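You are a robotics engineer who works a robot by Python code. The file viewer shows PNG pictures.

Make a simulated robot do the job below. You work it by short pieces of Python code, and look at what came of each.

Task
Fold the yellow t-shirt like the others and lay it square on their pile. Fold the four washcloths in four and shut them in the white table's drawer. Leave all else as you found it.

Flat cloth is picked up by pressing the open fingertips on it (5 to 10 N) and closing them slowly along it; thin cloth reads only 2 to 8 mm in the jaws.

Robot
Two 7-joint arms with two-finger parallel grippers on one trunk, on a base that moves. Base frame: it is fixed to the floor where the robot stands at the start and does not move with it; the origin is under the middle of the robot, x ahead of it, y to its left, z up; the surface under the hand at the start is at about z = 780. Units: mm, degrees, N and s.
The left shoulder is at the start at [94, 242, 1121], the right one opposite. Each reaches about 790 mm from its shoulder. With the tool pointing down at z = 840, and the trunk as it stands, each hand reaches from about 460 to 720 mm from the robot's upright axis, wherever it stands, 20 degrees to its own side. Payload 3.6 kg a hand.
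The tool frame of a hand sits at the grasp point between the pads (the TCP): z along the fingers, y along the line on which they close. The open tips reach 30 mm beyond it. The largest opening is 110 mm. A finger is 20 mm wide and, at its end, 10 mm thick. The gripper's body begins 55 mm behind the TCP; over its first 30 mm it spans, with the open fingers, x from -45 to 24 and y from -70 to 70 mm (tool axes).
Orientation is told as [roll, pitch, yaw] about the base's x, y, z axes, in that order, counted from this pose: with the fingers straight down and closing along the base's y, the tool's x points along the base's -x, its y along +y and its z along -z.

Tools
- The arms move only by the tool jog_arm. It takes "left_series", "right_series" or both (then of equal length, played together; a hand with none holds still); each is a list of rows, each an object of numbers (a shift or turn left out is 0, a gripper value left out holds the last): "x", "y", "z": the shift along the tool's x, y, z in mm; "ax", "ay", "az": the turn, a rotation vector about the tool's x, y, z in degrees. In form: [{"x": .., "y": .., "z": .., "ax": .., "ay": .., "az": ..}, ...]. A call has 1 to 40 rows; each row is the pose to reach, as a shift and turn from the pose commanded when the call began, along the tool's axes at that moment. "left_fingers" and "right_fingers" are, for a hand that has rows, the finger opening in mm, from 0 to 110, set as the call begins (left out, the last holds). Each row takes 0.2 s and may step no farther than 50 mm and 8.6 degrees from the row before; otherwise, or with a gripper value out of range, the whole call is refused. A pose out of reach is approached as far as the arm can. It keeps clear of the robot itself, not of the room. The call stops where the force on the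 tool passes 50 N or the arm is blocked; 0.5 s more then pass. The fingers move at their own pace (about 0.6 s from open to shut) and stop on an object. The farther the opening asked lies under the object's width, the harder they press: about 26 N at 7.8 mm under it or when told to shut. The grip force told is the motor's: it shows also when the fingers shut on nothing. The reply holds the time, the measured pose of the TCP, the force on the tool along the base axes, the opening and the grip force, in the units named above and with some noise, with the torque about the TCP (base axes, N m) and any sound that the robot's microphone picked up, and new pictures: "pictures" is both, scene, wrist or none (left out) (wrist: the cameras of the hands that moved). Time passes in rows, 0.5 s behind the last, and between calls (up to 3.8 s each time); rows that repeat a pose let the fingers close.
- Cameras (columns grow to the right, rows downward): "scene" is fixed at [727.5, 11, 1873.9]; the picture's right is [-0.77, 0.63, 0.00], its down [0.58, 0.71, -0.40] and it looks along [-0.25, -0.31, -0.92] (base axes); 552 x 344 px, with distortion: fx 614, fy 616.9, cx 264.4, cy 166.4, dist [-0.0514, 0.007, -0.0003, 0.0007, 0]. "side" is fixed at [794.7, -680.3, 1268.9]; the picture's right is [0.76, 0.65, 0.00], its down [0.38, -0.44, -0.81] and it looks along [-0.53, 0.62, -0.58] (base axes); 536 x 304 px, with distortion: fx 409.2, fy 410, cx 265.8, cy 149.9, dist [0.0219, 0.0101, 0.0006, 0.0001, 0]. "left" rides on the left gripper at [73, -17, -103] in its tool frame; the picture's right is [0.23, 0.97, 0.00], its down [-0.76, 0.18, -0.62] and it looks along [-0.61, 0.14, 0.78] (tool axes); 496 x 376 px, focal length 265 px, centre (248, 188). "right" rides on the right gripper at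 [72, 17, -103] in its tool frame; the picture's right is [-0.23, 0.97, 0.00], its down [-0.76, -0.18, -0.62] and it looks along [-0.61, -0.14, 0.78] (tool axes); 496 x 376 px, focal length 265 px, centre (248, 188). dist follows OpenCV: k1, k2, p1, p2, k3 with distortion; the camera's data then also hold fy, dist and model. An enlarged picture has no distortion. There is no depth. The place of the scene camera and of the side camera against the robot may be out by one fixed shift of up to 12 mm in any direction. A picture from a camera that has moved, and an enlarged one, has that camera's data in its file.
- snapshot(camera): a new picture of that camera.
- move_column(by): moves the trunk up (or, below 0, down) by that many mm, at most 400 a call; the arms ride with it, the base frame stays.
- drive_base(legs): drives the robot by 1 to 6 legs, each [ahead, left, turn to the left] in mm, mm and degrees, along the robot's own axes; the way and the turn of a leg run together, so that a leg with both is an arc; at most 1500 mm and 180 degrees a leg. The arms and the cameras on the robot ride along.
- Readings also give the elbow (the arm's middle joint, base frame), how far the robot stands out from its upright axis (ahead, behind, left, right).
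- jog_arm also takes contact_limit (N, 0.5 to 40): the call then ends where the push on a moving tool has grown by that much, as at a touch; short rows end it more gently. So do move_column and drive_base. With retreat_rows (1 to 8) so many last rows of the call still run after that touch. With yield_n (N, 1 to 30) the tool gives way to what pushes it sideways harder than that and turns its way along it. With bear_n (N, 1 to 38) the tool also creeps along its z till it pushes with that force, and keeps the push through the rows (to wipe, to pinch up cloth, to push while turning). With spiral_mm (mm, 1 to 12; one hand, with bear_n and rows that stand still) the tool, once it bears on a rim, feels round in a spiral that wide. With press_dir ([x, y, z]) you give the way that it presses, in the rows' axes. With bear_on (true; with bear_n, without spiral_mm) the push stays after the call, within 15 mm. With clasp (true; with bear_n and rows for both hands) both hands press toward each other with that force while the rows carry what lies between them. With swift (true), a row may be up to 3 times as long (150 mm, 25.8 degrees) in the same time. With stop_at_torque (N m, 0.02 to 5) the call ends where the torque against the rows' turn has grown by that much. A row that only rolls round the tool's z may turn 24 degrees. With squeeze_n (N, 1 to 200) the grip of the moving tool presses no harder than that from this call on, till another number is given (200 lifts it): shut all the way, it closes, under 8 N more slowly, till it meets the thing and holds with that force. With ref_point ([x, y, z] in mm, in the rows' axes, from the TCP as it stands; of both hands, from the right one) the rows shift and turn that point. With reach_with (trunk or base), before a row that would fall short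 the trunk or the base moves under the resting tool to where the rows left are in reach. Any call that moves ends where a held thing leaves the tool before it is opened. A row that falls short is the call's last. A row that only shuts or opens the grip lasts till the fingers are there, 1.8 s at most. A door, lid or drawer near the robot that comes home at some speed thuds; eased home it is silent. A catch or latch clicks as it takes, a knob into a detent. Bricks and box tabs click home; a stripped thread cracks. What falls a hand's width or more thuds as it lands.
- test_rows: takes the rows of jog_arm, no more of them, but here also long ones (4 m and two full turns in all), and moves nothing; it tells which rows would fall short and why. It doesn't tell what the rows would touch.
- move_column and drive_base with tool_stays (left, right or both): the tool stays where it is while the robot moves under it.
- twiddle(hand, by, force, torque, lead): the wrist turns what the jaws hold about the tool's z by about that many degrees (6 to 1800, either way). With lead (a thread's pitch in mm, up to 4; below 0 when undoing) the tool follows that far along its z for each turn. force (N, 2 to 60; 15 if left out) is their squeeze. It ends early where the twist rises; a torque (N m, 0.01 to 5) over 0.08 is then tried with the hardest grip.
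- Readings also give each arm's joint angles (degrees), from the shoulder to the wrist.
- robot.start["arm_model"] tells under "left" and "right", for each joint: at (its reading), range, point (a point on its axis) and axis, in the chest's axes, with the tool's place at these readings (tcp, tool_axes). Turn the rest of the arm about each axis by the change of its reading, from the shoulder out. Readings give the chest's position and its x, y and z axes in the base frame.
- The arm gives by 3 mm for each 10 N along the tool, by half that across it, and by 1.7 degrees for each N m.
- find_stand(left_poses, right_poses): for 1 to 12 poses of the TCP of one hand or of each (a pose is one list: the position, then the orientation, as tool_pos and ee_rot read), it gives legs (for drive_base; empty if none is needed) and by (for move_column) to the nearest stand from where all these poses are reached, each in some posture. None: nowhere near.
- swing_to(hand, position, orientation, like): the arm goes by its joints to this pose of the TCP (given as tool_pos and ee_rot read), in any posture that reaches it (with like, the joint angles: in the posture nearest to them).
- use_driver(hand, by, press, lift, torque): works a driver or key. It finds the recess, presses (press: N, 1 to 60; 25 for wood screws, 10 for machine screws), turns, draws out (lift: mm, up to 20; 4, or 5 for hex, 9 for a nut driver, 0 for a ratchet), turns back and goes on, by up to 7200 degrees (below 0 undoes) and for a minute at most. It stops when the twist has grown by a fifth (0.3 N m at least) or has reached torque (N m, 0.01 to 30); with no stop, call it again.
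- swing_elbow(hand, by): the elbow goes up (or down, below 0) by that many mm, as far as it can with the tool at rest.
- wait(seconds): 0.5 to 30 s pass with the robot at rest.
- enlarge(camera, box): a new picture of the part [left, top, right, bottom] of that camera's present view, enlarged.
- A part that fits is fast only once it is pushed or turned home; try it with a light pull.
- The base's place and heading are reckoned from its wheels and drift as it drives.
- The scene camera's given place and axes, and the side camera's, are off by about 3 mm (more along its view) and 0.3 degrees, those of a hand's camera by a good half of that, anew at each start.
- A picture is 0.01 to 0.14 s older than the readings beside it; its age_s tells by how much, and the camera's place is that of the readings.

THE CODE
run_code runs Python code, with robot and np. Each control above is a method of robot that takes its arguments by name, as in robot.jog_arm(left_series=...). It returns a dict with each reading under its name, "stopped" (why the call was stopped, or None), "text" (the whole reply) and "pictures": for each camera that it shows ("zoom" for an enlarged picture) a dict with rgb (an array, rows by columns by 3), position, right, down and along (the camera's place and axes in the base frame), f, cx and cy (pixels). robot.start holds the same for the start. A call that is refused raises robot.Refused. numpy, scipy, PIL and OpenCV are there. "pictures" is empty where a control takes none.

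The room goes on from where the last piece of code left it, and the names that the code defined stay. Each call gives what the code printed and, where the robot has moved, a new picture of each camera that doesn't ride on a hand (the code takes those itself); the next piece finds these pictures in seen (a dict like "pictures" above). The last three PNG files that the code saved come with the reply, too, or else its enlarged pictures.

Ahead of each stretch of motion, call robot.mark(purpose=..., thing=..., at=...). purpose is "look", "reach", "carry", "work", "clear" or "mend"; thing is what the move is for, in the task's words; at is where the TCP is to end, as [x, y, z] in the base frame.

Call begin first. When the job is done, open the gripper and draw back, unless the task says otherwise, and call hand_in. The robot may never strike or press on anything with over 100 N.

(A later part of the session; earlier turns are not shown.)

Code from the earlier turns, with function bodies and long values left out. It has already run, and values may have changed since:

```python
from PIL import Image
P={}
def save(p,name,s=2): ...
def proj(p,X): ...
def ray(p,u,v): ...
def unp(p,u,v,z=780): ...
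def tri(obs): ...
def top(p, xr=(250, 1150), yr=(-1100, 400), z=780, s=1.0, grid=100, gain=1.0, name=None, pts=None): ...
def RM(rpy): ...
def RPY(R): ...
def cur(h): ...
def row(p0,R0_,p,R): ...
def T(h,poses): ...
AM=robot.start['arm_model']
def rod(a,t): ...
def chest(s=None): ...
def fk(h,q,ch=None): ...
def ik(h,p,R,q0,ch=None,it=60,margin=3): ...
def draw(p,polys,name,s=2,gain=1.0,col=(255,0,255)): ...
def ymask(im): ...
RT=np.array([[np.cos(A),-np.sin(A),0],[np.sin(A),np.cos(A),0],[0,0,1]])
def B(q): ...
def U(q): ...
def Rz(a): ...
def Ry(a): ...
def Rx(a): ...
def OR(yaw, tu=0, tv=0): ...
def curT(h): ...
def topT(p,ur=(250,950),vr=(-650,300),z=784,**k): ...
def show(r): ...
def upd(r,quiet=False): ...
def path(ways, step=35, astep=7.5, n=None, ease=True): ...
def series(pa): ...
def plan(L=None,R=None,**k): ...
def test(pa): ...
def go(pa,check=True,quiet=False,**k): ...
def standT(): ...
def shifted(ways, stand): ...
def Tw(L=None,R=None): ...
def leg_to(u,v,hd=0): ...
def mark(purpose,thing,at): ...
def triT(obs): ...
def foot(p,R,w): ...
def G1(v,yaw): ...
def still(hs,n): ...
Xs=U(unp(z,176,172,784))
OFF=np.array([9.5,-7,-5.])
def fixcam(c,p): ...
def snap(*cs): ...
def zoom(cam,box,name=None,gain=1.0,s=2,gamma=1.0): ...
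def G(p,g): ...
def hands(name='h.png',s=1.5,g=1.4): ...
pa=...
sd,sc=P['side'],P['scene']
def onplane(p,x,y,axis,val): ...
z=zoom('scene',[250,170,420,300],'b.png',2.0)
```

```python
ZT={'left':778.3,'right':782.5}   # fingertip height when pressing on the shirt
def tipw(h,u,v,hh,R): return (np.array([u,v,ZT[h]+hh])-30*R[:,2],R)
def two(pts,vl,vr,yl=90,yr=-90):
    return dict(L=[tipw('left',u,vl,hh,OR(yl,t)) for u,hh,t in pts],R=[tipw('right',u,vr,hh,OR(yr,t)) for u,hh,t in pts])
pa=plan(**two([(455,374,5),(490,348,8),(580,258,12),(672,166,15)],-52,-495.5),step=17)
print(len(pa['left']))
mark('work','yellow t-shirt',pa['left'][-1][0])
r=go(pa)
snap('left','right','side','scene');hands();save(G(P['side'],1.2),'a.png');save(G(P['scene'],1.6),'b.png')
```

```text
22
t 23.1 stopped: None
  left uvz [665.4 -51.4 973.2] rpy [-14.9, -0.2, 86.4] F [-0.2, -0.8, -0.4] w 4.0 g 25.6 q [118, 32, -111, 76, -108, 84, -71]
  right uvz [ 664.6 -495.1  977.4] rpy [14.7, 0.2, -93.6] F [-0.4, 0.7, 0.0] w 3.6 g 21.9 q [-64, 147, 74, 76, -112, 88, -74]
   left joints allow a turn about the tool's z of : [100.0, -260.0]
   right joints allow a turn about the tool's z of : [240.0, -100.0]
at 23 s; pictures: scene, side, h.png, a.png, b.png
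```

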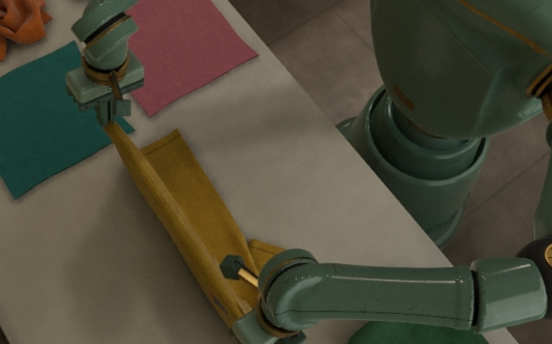

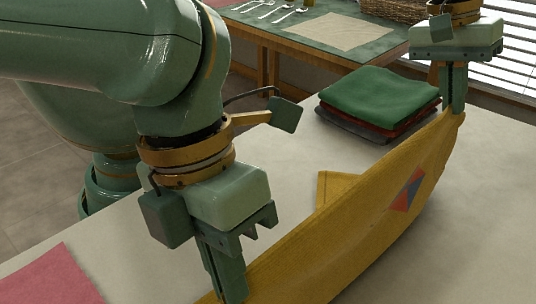

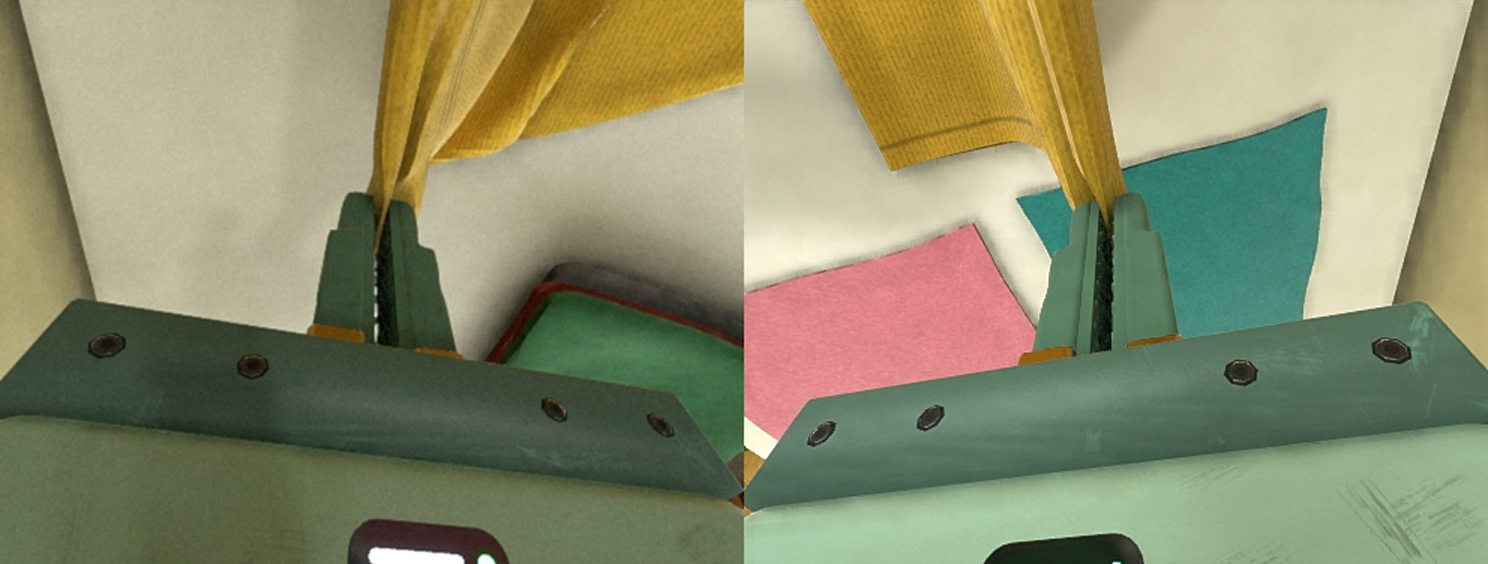

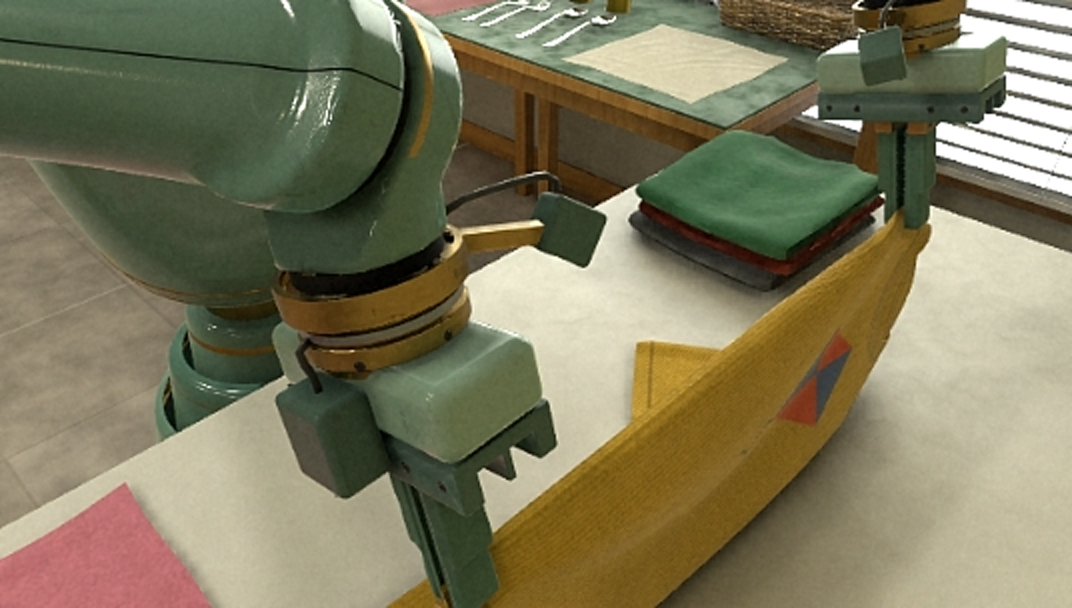

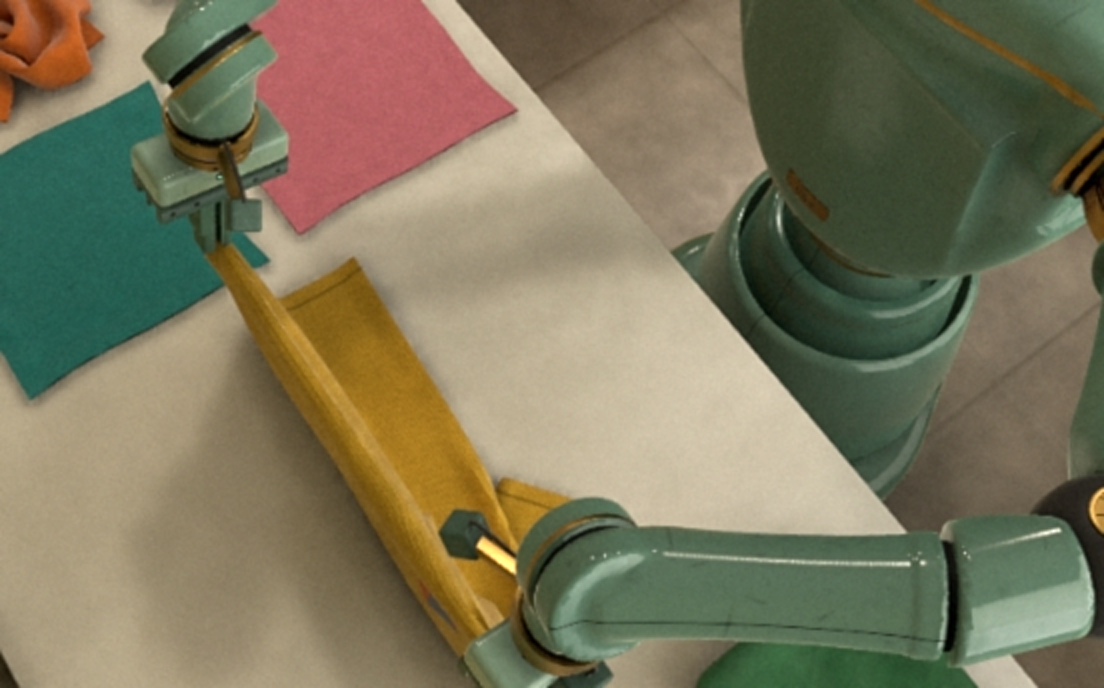

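```python
topT(P['scene'],(400,800),(-600,50),z=782,s=1.8,grid=50,gain=1.6,name='a.png')
a=topT(P['left'],(420,760),(-200,50),z=782,s=2,grid=50,gain=1.4)
b=topT(P['right'],(420,760),(-600,-350),z=782,s=2,grid=50,gain=1.2)
Image.fromarray(np.hstack([a,b])).save('b.png')
z=zoom('scene',[190,220,310,344],'c.png',2.0)
```

```text
at 25 s; pictures: a.png, b.png, c.png
```

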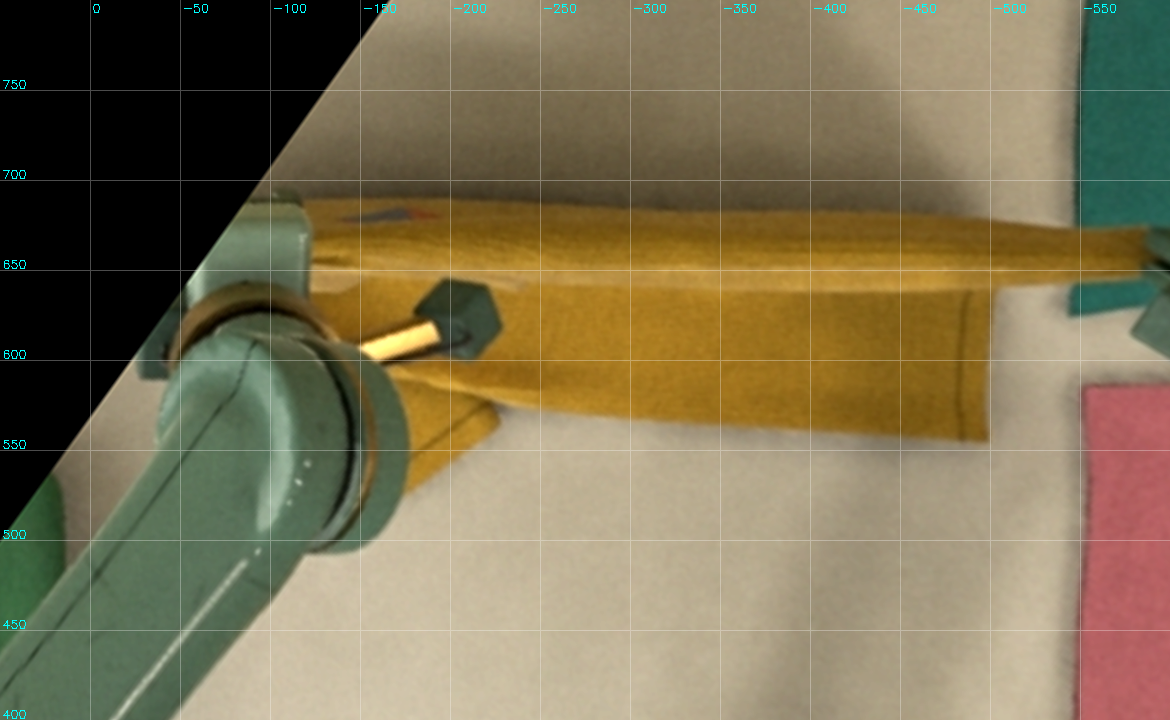

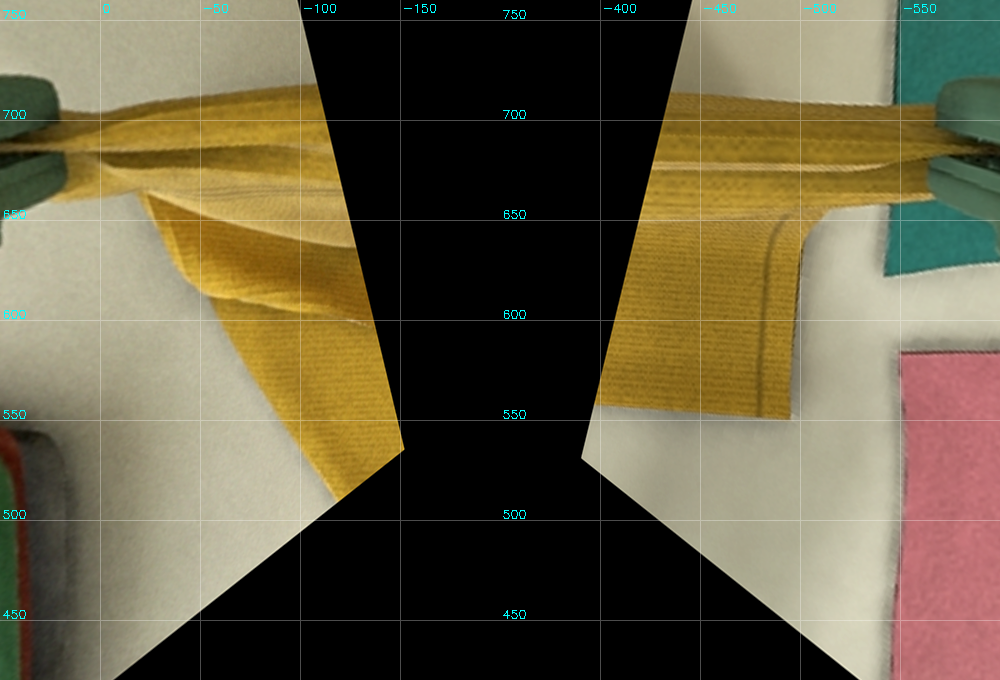

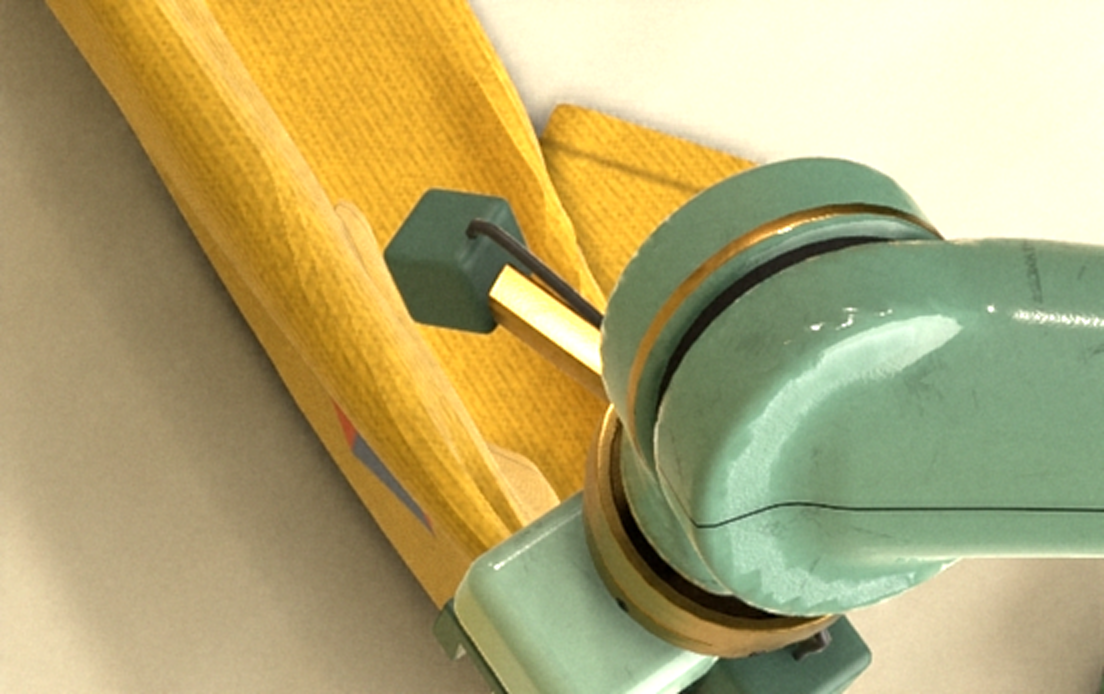

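```python
pa=plan(**two([(708,163,21)],-52,-495.5),step=10)
mark('work','yellow t-shirt',pa['left'][-1][0])
r=go(pa)
snap('left','right','side','scene')
topT(P['scene'],(400,800),(-600,50),z=782,s=1.8,grid=50,gain=1.6,name='a.png')
a=topT(P['left'],(420,760),(-200,50),z=782,s=2,grid=50,gain=1.4)
b=topT(P['right'],(420,760),(-600,-350),z=782,s=2,grid=50,gain=1.2)
Image.fromarray(np.hstack([a,b])).save('b.png');save(G(P['side'],1.2),'c.png')
```

```text
Traceback (most recent call last):
  File "code23", line 4, in <module>
    r=go(pa)
  File "code11", line 66, in go
    if 'every row is in reach' not in t: raise RuntimeError(t)
                                         ^^^^^^^^^^^^^^^^^^^^^
RuntimeError: right hand would fall short: row 3, 4, 5 (row 3: joint 1, 2 at its end (1 is at the shoulder); short by 9.0 mm and 1.0 degrees; another posture of the arm reaches the last pose; with reach_with the robot looks for a place from which the rows are in reach)
at 25 s; pictures: scene, side
```

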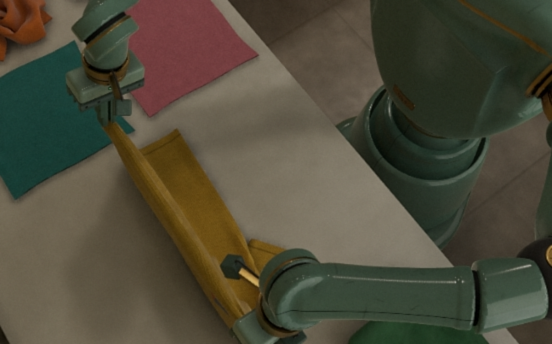

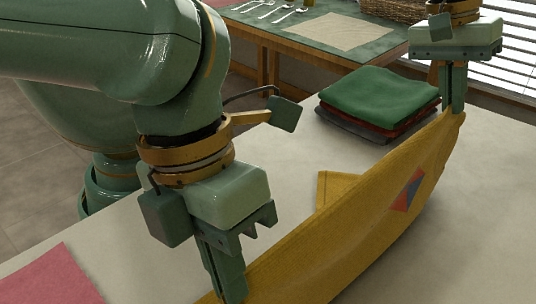

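```python
for t in (25,30,35):
    w=two([(708,163,t),(610,85,30),(505,14,30),(470,80,30)],-52,-495.5)
    print(t,Tw(w['L'],w['R'])[:260])
```

```text
25 every row is in reach
30 every row is in reach
35 every row is in reach
at 25 s; pictures: scene, side
```

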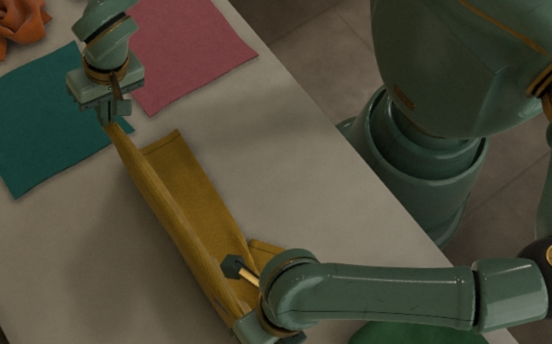

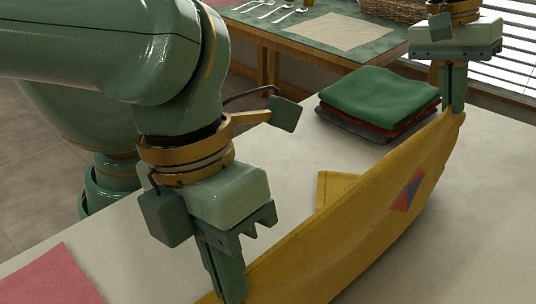

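```python
pa=plan(**two([(708,163,27)],-52,-495.5),step=10)
mark('work','yellow t-shirt',pa['left'][-1][0])
r=go(pa)
snap('left','right','side','scene')
topT(P['scene'],(400,800),(-600,50),z=782,s=1.8,grid=50,gain=1.6,name='a.png')
a=topT(P['left'],(420,760),(-200,50),z=782,s=2,grid=50,gain=1.4)
b=topT(P['right'],(420,760),(-600,-350),z=782,s=2,grid=50,gain=1.2)
Image.fromarray(np.hstack([a,b])).save('b.png');save(G(P['side'],1.2),'c.png')
```

```text
t 26.2 stopped: None
  left uvz [694.1 -52.8 968.2] rpy [-27.3, 0.2, 86.6] F [-0.2, -0.9, -0.2] w 4.0 g 25.7 q [116, 34, -110, 80, -118, 72, -60]
  right uvz [ 694.8 -495.   972.1] rpy [27.4, 0.0, -93.6] F [-0.2, 0.5, -0.6] w 3.6 g 22.0 q [-62, 146, 68, 79, -115, 71, -61]
   left joints allow a turn about the tool's z of : [110.0, -260.0]
   right joints allow a turn about the tool's z of : [230.0, -110.0]
at 26 s; pictures: scene, side, a.png, b.png, c.png
```

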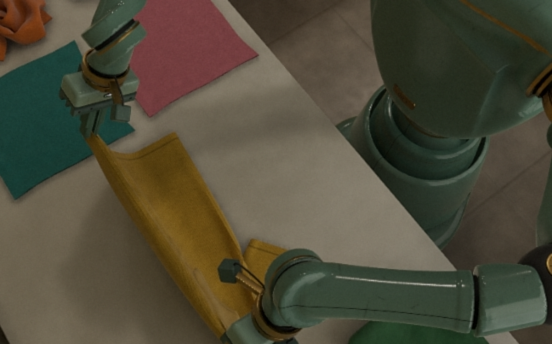

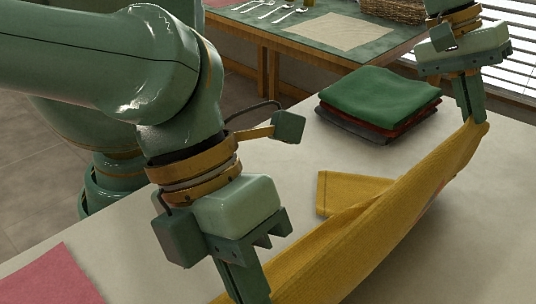

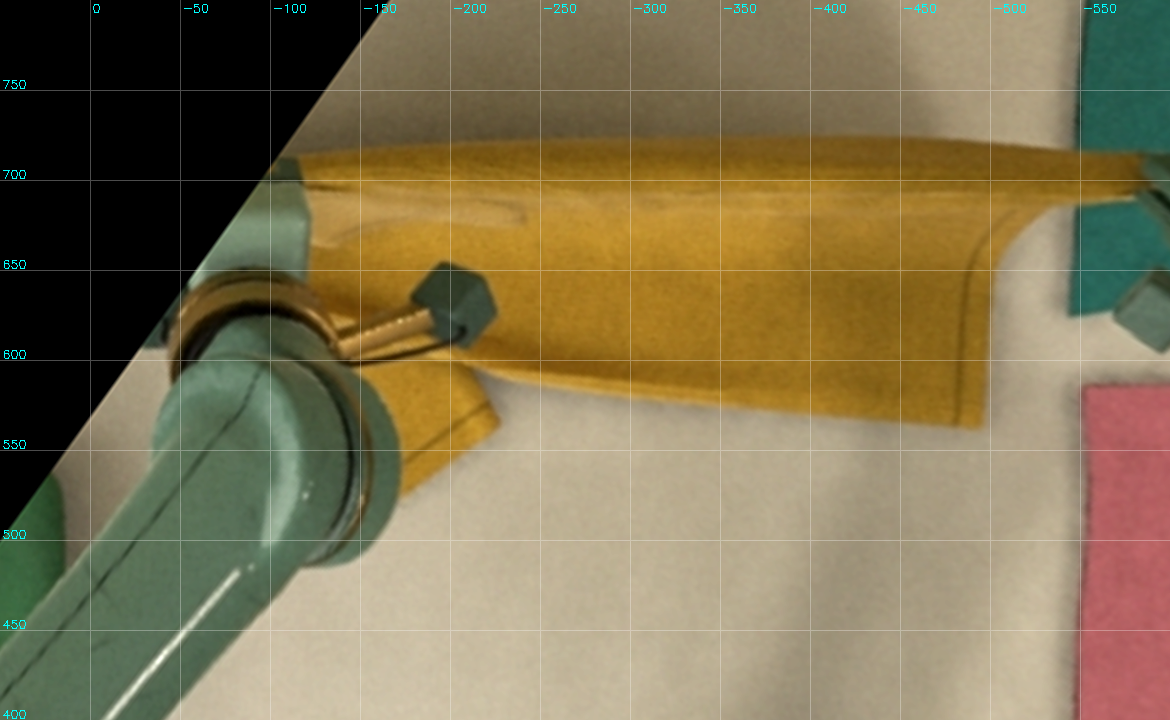

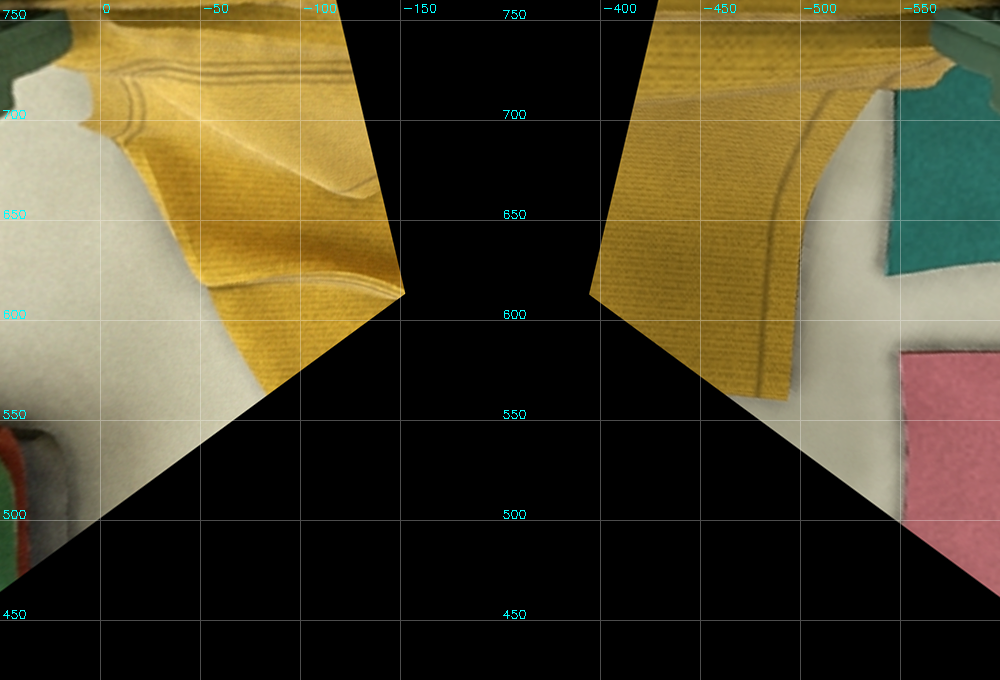

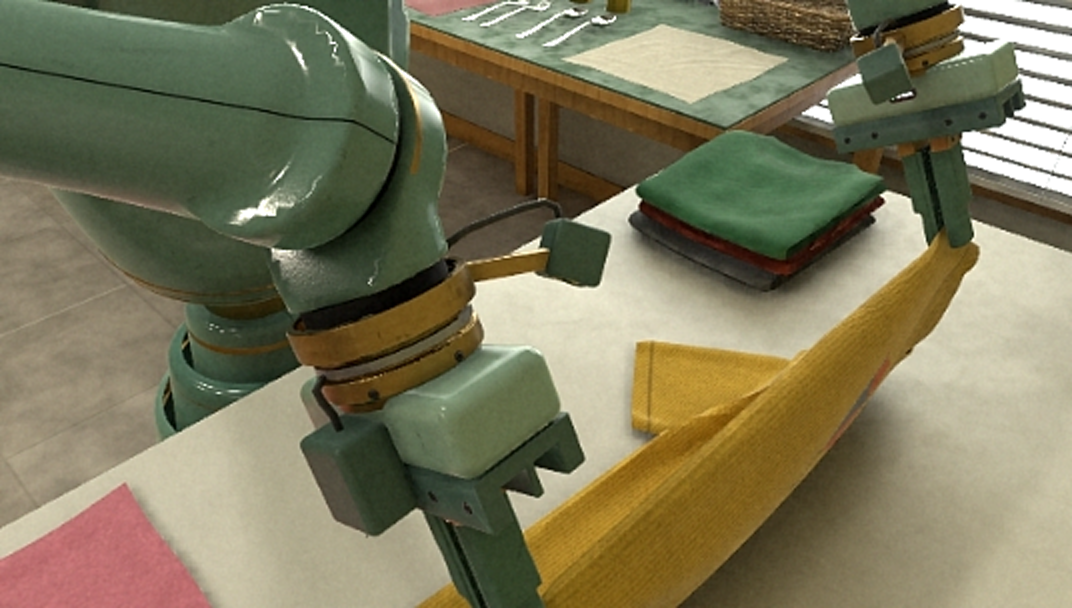

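```python
L=[tipw('left',u,-52,hh,OR(90,t)) for u,hh,t in [(678,180,24),(640,160,24),(565,85,28),(502,15,30)]]
Rr=[tipw('right',u,-495.5,hh,OR(-90,t)) for u,hh,t in [(674,180,24),(634,160,24),(557,85,28),(492,15,30)]]
pa=plan(L=L,R=Rr,step=15);print(len(pa['left']))
mark('work','yellow t-shirt',pa['left'][-1][0])
r=go(pa)
snap('left','right','side','scene')
topT(P['scene'],(400,800),(-600,50),z=792,s=1.8,grid=50,gain=1.6,name='a.png')
hands('b.png');save(G(P['side'],1.2),'c.png')
```

```text
21
t 30.9 stopped: None
  left uvz [486.8 -51.1 820. ] rpy [-29.7, 0.0, 86.2] F [0.1, -0.8, 0.1] w 4.0 g 26.0 q [105, 51, -123, 128, -163, 76, -16]
  right uvz [ 475.9 -495.7  824.8] rpy [29.7, 0.1, -93.4] F [0.3, 0.6, 0.1] w 3.6 g 21.7 q [-61, 135, 39, 131, -162, 66, -1]
   left joints allow a turn about the tool's z of : [180.0, -190.0]
   right joints allow a turn about the tool's z of : [180.0, -190.0]
at 31 s; pictures: scene, side, a.png, b.png, c.png
```

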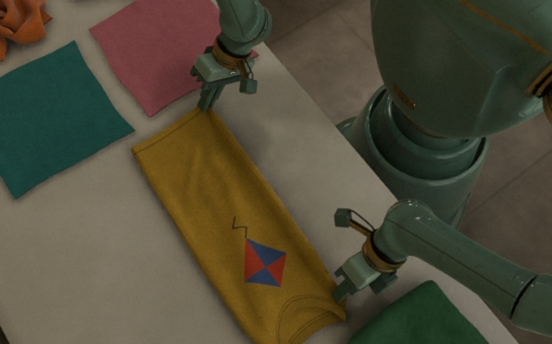

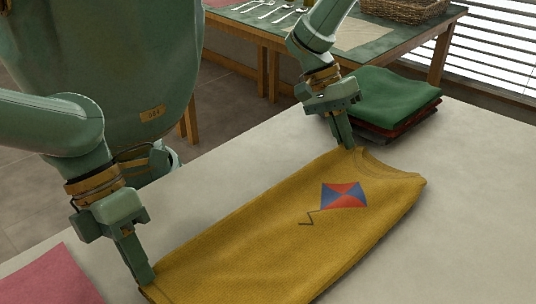

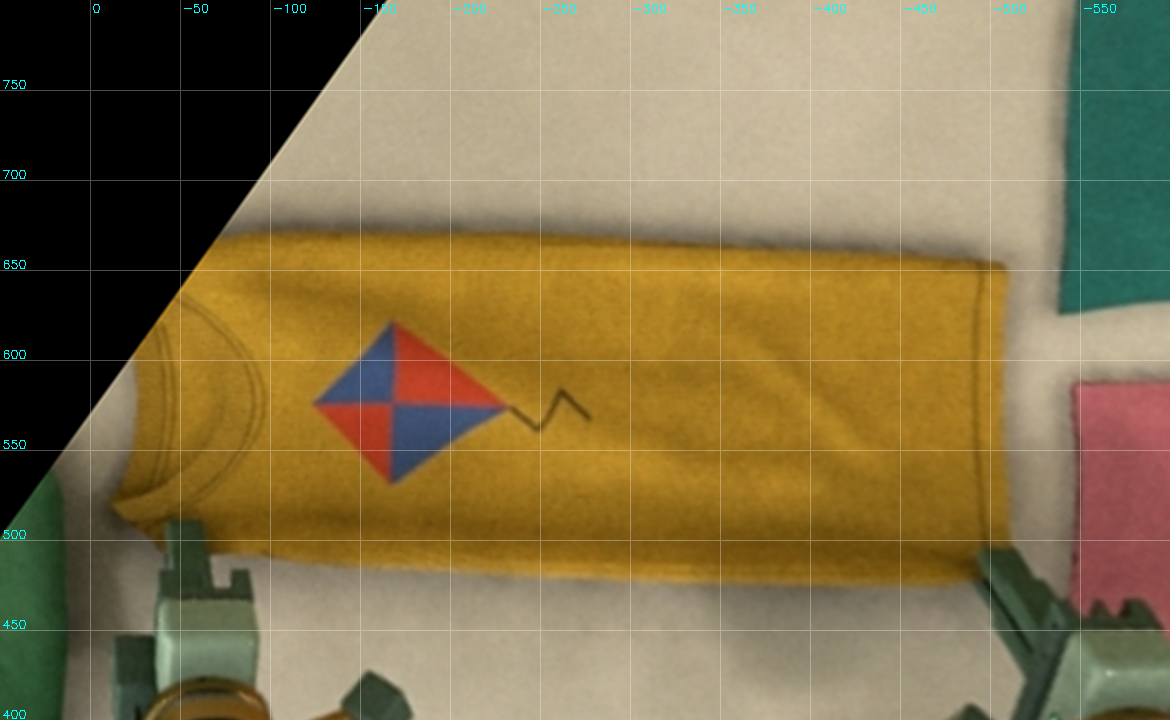

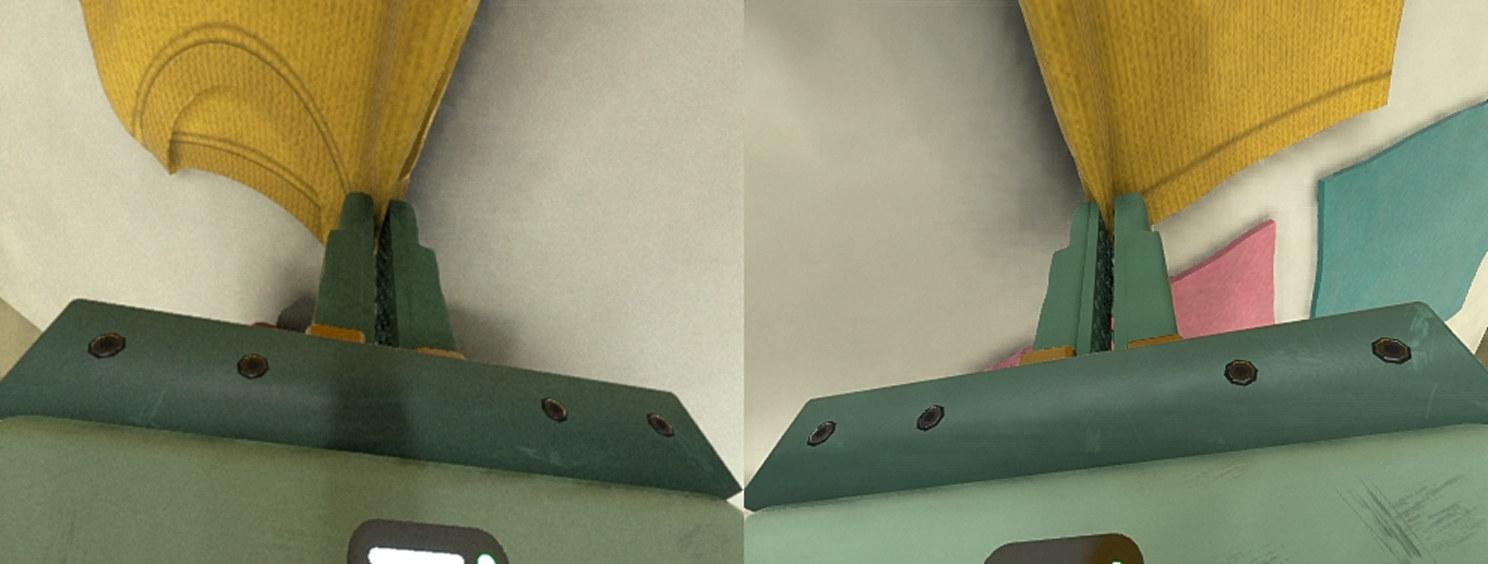

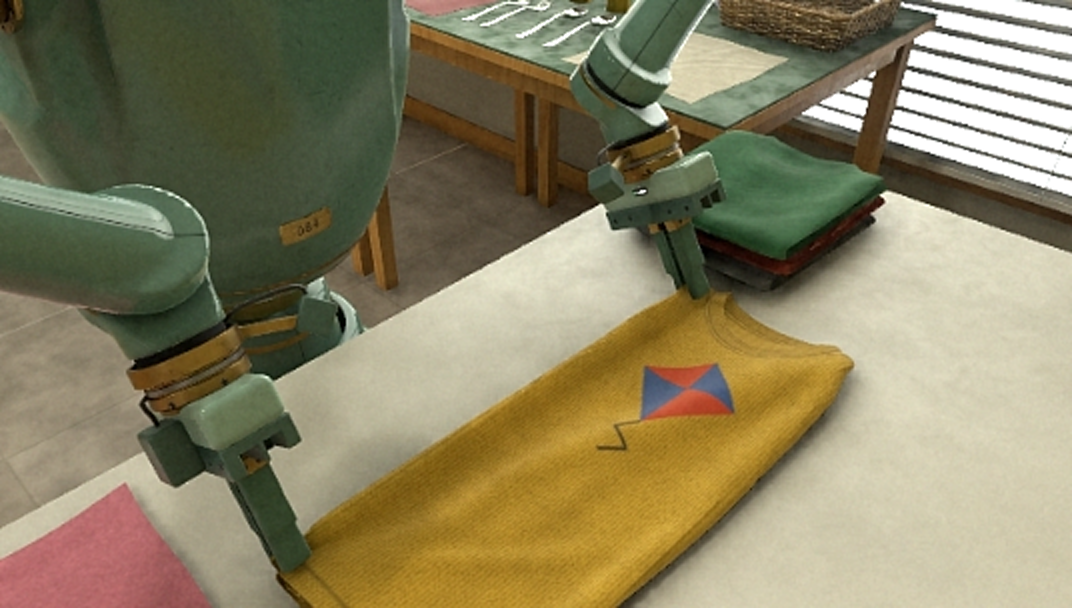

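```python
pl,Rl=curT('left');pr,Rr_=curT('right')
L=[(pl+[0,0,3],Rl),(pl+[-14,0,35],OR(90,24)),([470,-110,905],OR(65,12))]
Rw=[(pr+[0,0,3],Rr_),(pr+[-14,0,35],OR(-90,24)),([490,-470,915],OR(-115,12))]
pa=plan(L=L,R=Rw,step=30)
for h in pa: pa[h]=[(curT(h)[0]+[0,0,2],curT(h)[1])]+pa[h]
mark('clear','yellow t-shirt',L[-1][0])
r=go(pa,left_fingers=22,right_fingers=22)
snap('left','right','side','scene')
topT(P['scene'],(400,800),(-600,50),z=790,s=1.8,grid=50,gain=1.6,name='a.png')
hands('b.png');save(G(P['side'],1.2),'c.png')
```

```text
t 32.7 stopped: None
  left uvz [ 469.6 -110.   904.9] rpy [-11.2, -5.4, 62.0] F [0.0, -0.1, 0.2] w 22.0 g 0.1 q [121, 40, -118, 125, -123, 80, -52]
  right uvz [ 490.2 -470.7  915.1] rpy [10.8, 5.0, -118.0] F [-0.1, -0.1, -0.3] w 21.6 g 0.1 q [-49, 138, 51, 121, -112, 70, -9]
   left joints allow a turn about the tool's z of : [130.0, -260.0]
   right joints allow a turn about the tool's z of : [190.0, -160.0]
at 33 s; pictures: scene, side, a.png, b.png, c.png
```

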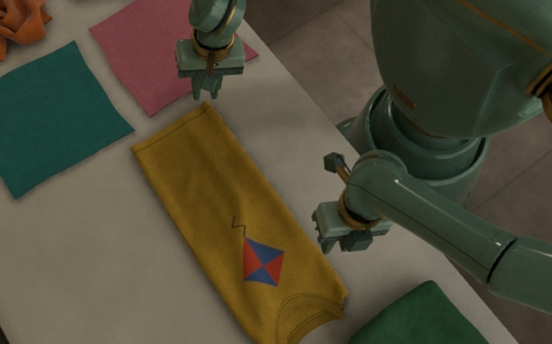

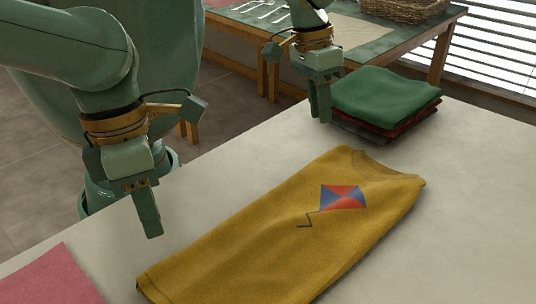

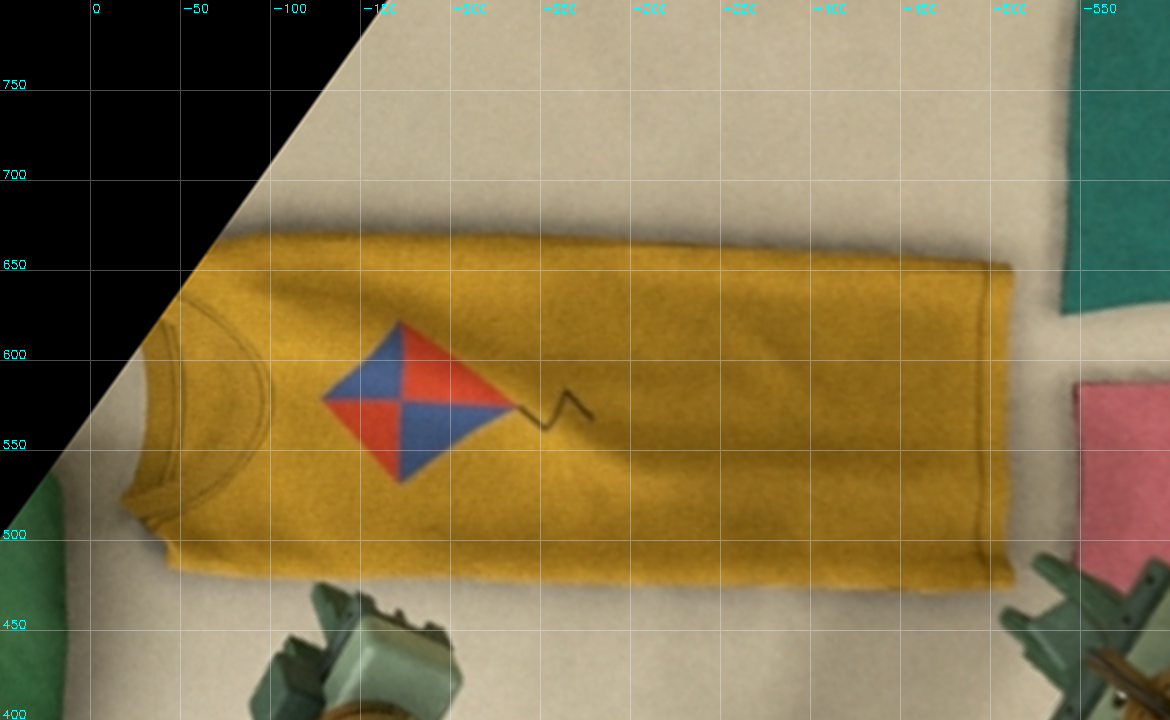

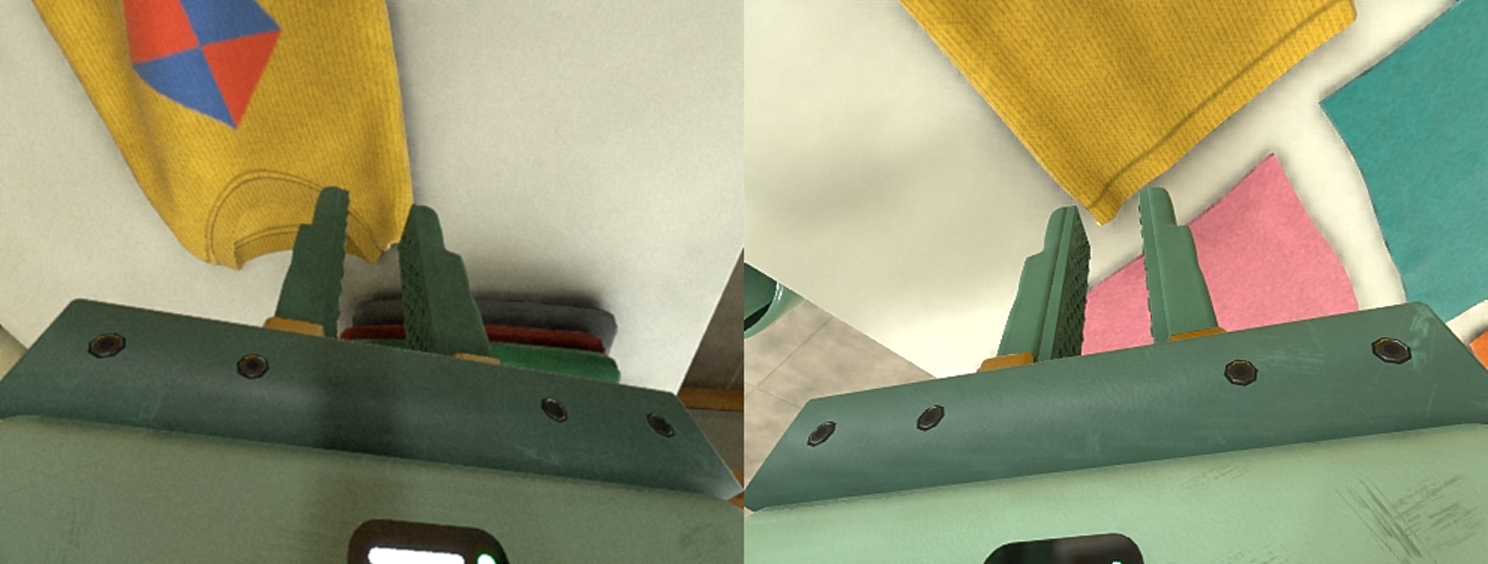

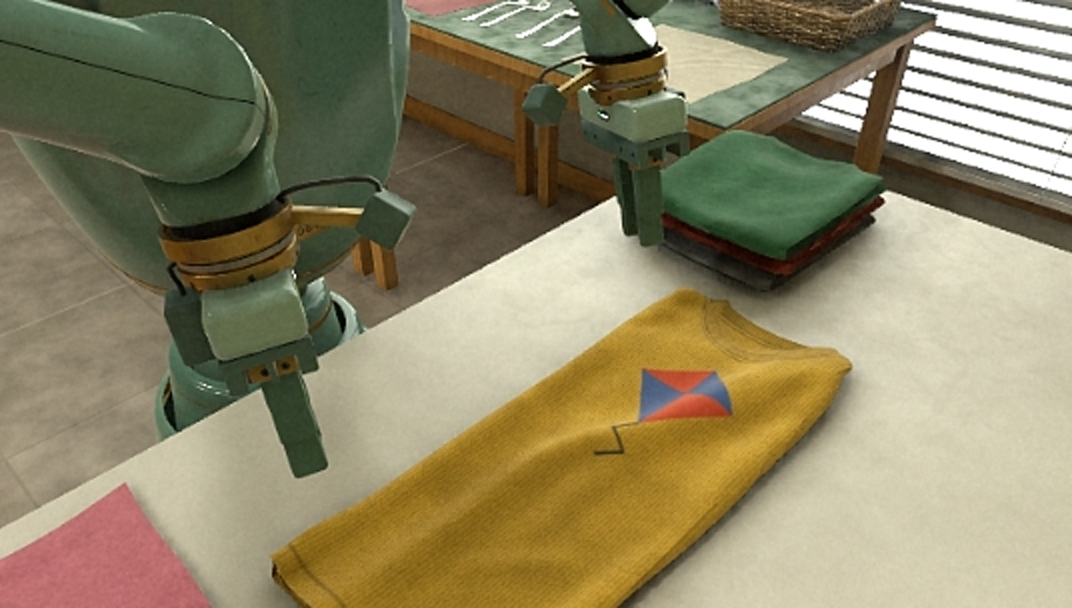

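```python
pR,RR=tipw('right',647,-265,75,OR(180,8))
print(Tw(R=[([560,-380,910],OR(-150,10)),(pR,RR)])[:300])
# candidate postures for the right arm
def sols(h,p,R,n=60,seed=0):
    rg=np.array(AM[h]['range']);rs=np.random.RandomState(seed);out=[]
    for i in range(n):
        q,e=ik(h,B(p),RT@R,rs.uniform(rg[:,0],rg[:,1]),it=80)
        if e<1:
            pts=fk(h,q)[2];m=np.minimum(q-rg[:,0],rg[:,1]-q).min()
            out.append((round(m),q.round().astype(int).tolist(),U(pts[3]).round().astype(int).tolist()))
    return sorted(out,reverse=True)
for s in sols('right',pR,RR)[:14]:print(s)
# mirror test with the left arm as the far hand, and as the near hand
def near(v,hh,tv=0,u=499): return tipw('left',u,v,hh,OR(0,15,tv))
w=[near(-261,75),near(-261,0),near(-261,340)]
print(Tw(L=w)[:300])
for st in [(-20,60,0),(-40,100,0),(-40,20,0)]:
    w2=shifted([near(260,330,0,385),near(150,200,15,385),near(45,75,30,385),near(10,140,25,385)],st)
    print(st,Tw(L=w+w2)[:300])
```

```text
right hand would fall short: row 1, 2 (row 1: joint 1, 2 at its end (1 is at the shoulder); short by 35.0 mm and 11.0 degrees; another posture of the arm reaches the last pose; with reach_with the robot looks for a place from which the rows are in reach)
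(21, [91, -2, -77, 51, 101, -107, -95], [414, -472, 1067])
(20, [89, -3, -72, 51, 97, -110, -94], [412, -470, 1058])
(18, [83, -5, -59, 51, 88, -118, -94], [405, -459, 1035])
(17, [112, -6, -126, 51, -85, 76, 29], [414, -453, 1160])
(15, [90, -2, -76, 51, -149, 108, 17], [414, -472, 1065])
(15, [79, -8, -48, 51, 80, -124, -95], [397, -446, 1019])
(11, [89, -2, -73, 51, -153, 110, 15], [413, -470, 1060])
(10, [88, -3, -72, 51, -154, 110, 14], [412, -469, 1058])
(9, [88, -3, -71, 51, -155, 111, 14], [412, -469, 1057])
(8, [74, -15, -31, 51, 150, 130, -13], [382, -419, 1001])
(8, [73, -15, -30, 51, 149, 131, -14], [381, -417, 1000])
(7, [88, -3, -70, 51, -157, 111, 13], [411, -468, 1054])
(7, [87, -3, -69, 51, -157, 112, 13], [411, -468, 1053])
(7, [75, -13, -36, 51, 157, 129, -10], [387, -427, 1005])
every row is in reach
(-20, 60, 0) every row is in reach
(-40, 100, 0) left hand would fall short: row 7 (row 7: the arm would meet the other arm; short by 71.0 mm and 5.0 degrees; the last pose is in reach with the trunk moved by -100.0 mm; with reach_with the robot looks for a place from which the rows are in reach)
(-40, 20, 0) every row is in reach
at 33 s; pictures: scene, side
```

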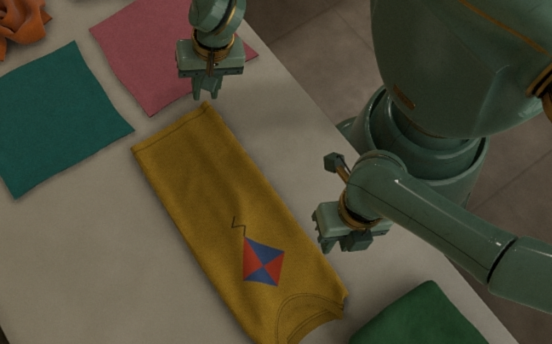

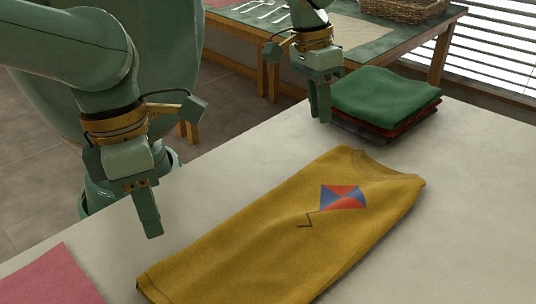

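```python
def swing(h,p,R,like=None):
    k=dict(hand=h,position=[float(a) for a in B(p)],orientation=[float(a) for a in RPY(RT@R)])
    if like is not None:k['like']=[float(a) for a in like]
    return upd(robot.swing_to(**k))
pR,RR=tipw('right',640,-275,90,OR(180,8))
mark('reach','yellow t-shirt',pR)
r=swing('right',pR,RR,[110,-4,-120,55,-88,76,27])
def far(v,hh,tv=0,u=647,tu=8): return tipw('right',u,v,hh,OR(180,tu,tv))
print(Tw([near(-240,90),near(-261,40),near(-261,0),near(-261,150),near(-261,340)],[far(-265,80),far(-265,40),far(-265,0),far(-265,150),far(-265,340)]))
snap('right');topT(P['right'],(430,730),(-420,-120),z=790,s=2.4,grid=50,gain=1.4,name='a.png');
```

```text
t 37.8 stopped: None
  left uvz [ 469.5 -110.1  905. ] rpy [-11.3, -5.3, 62.1] F [0.3, -0.1, 0.1] w 22.0 g 0.1 q [121, 40, -118, 125, -123, 80, -52]
  right uvz [ 636.8 -274.7  902.7] rpy [-0.1, 7.8, 176.3] F [-0.3, -0.1, -0.1] w 21.6 g 0.0 q [114, -2, -121, 56, -91, 79, 31]
every row is in reach
at 38 s; pictures: scene, side, a.png
```

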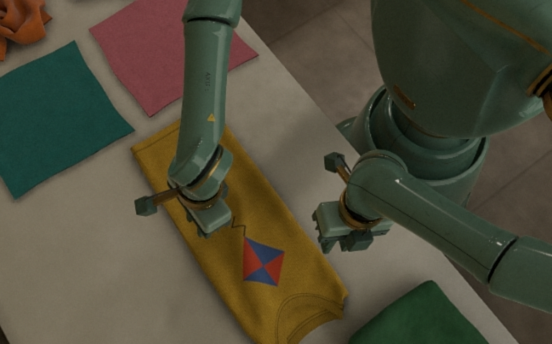

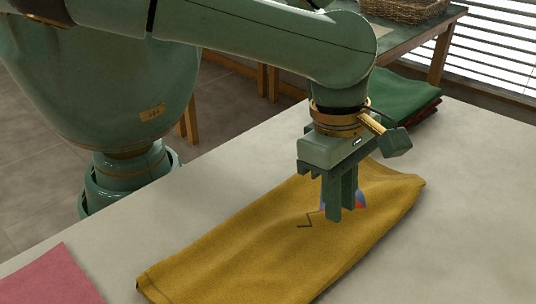

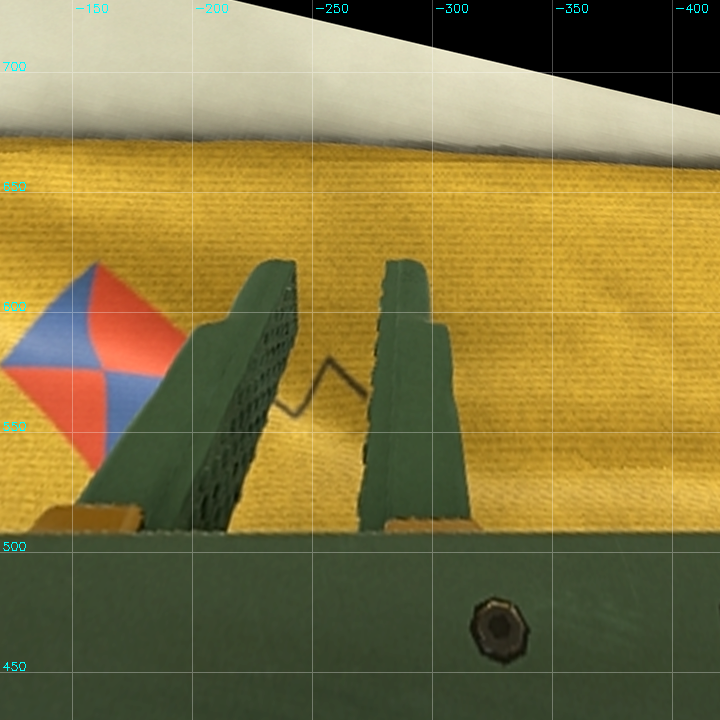

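```python
L=[tipw('left',492,-240,70,OR(10,15)),near(-260,35),near(-260,9)]
Rw=[far(-264,60),far(-262,35),far(-262,9)]
mark('reach','yellow t-shirt',L[-1][0])
r=go(plan(L=L,R=Rw,step=30),left_fingers=55,right_fingers=55,quiet=True)
r=upd(robot.jog_arm(**still(['left','right'],6),bear_n=8))
snap('left','right');hands('a.png')
```

```text
t 42.0 stopped: None
  left uvz [ 492.  -259.8  811.8] rpy [0.1, -14.9, -3.8] F [-1.2, -0.2, 9.5] w 54.7 g 0.0 q [111, 6, -124, 101, -123, 68, -98]
  right uvz [ 642.5 -261.6  815.2] rpy [0.1, 8.1, 176.3] F [-1.1, -0.1, 6.1] w 54.7 g 0.0 q [101, -9, -123, 43, -92, 73, 30]
   left_mean force : [-0.47, 0.6, 4.32]
   right_mean force : [-0.65, -0.27, 3.93]
   left joints allow a turn about the tool's z of : [80.0, -300.0]
   right joints allow a turn about the tool's z of : [140.0, -200.0]
at 42 s; pictures: scene, side, a.png
```

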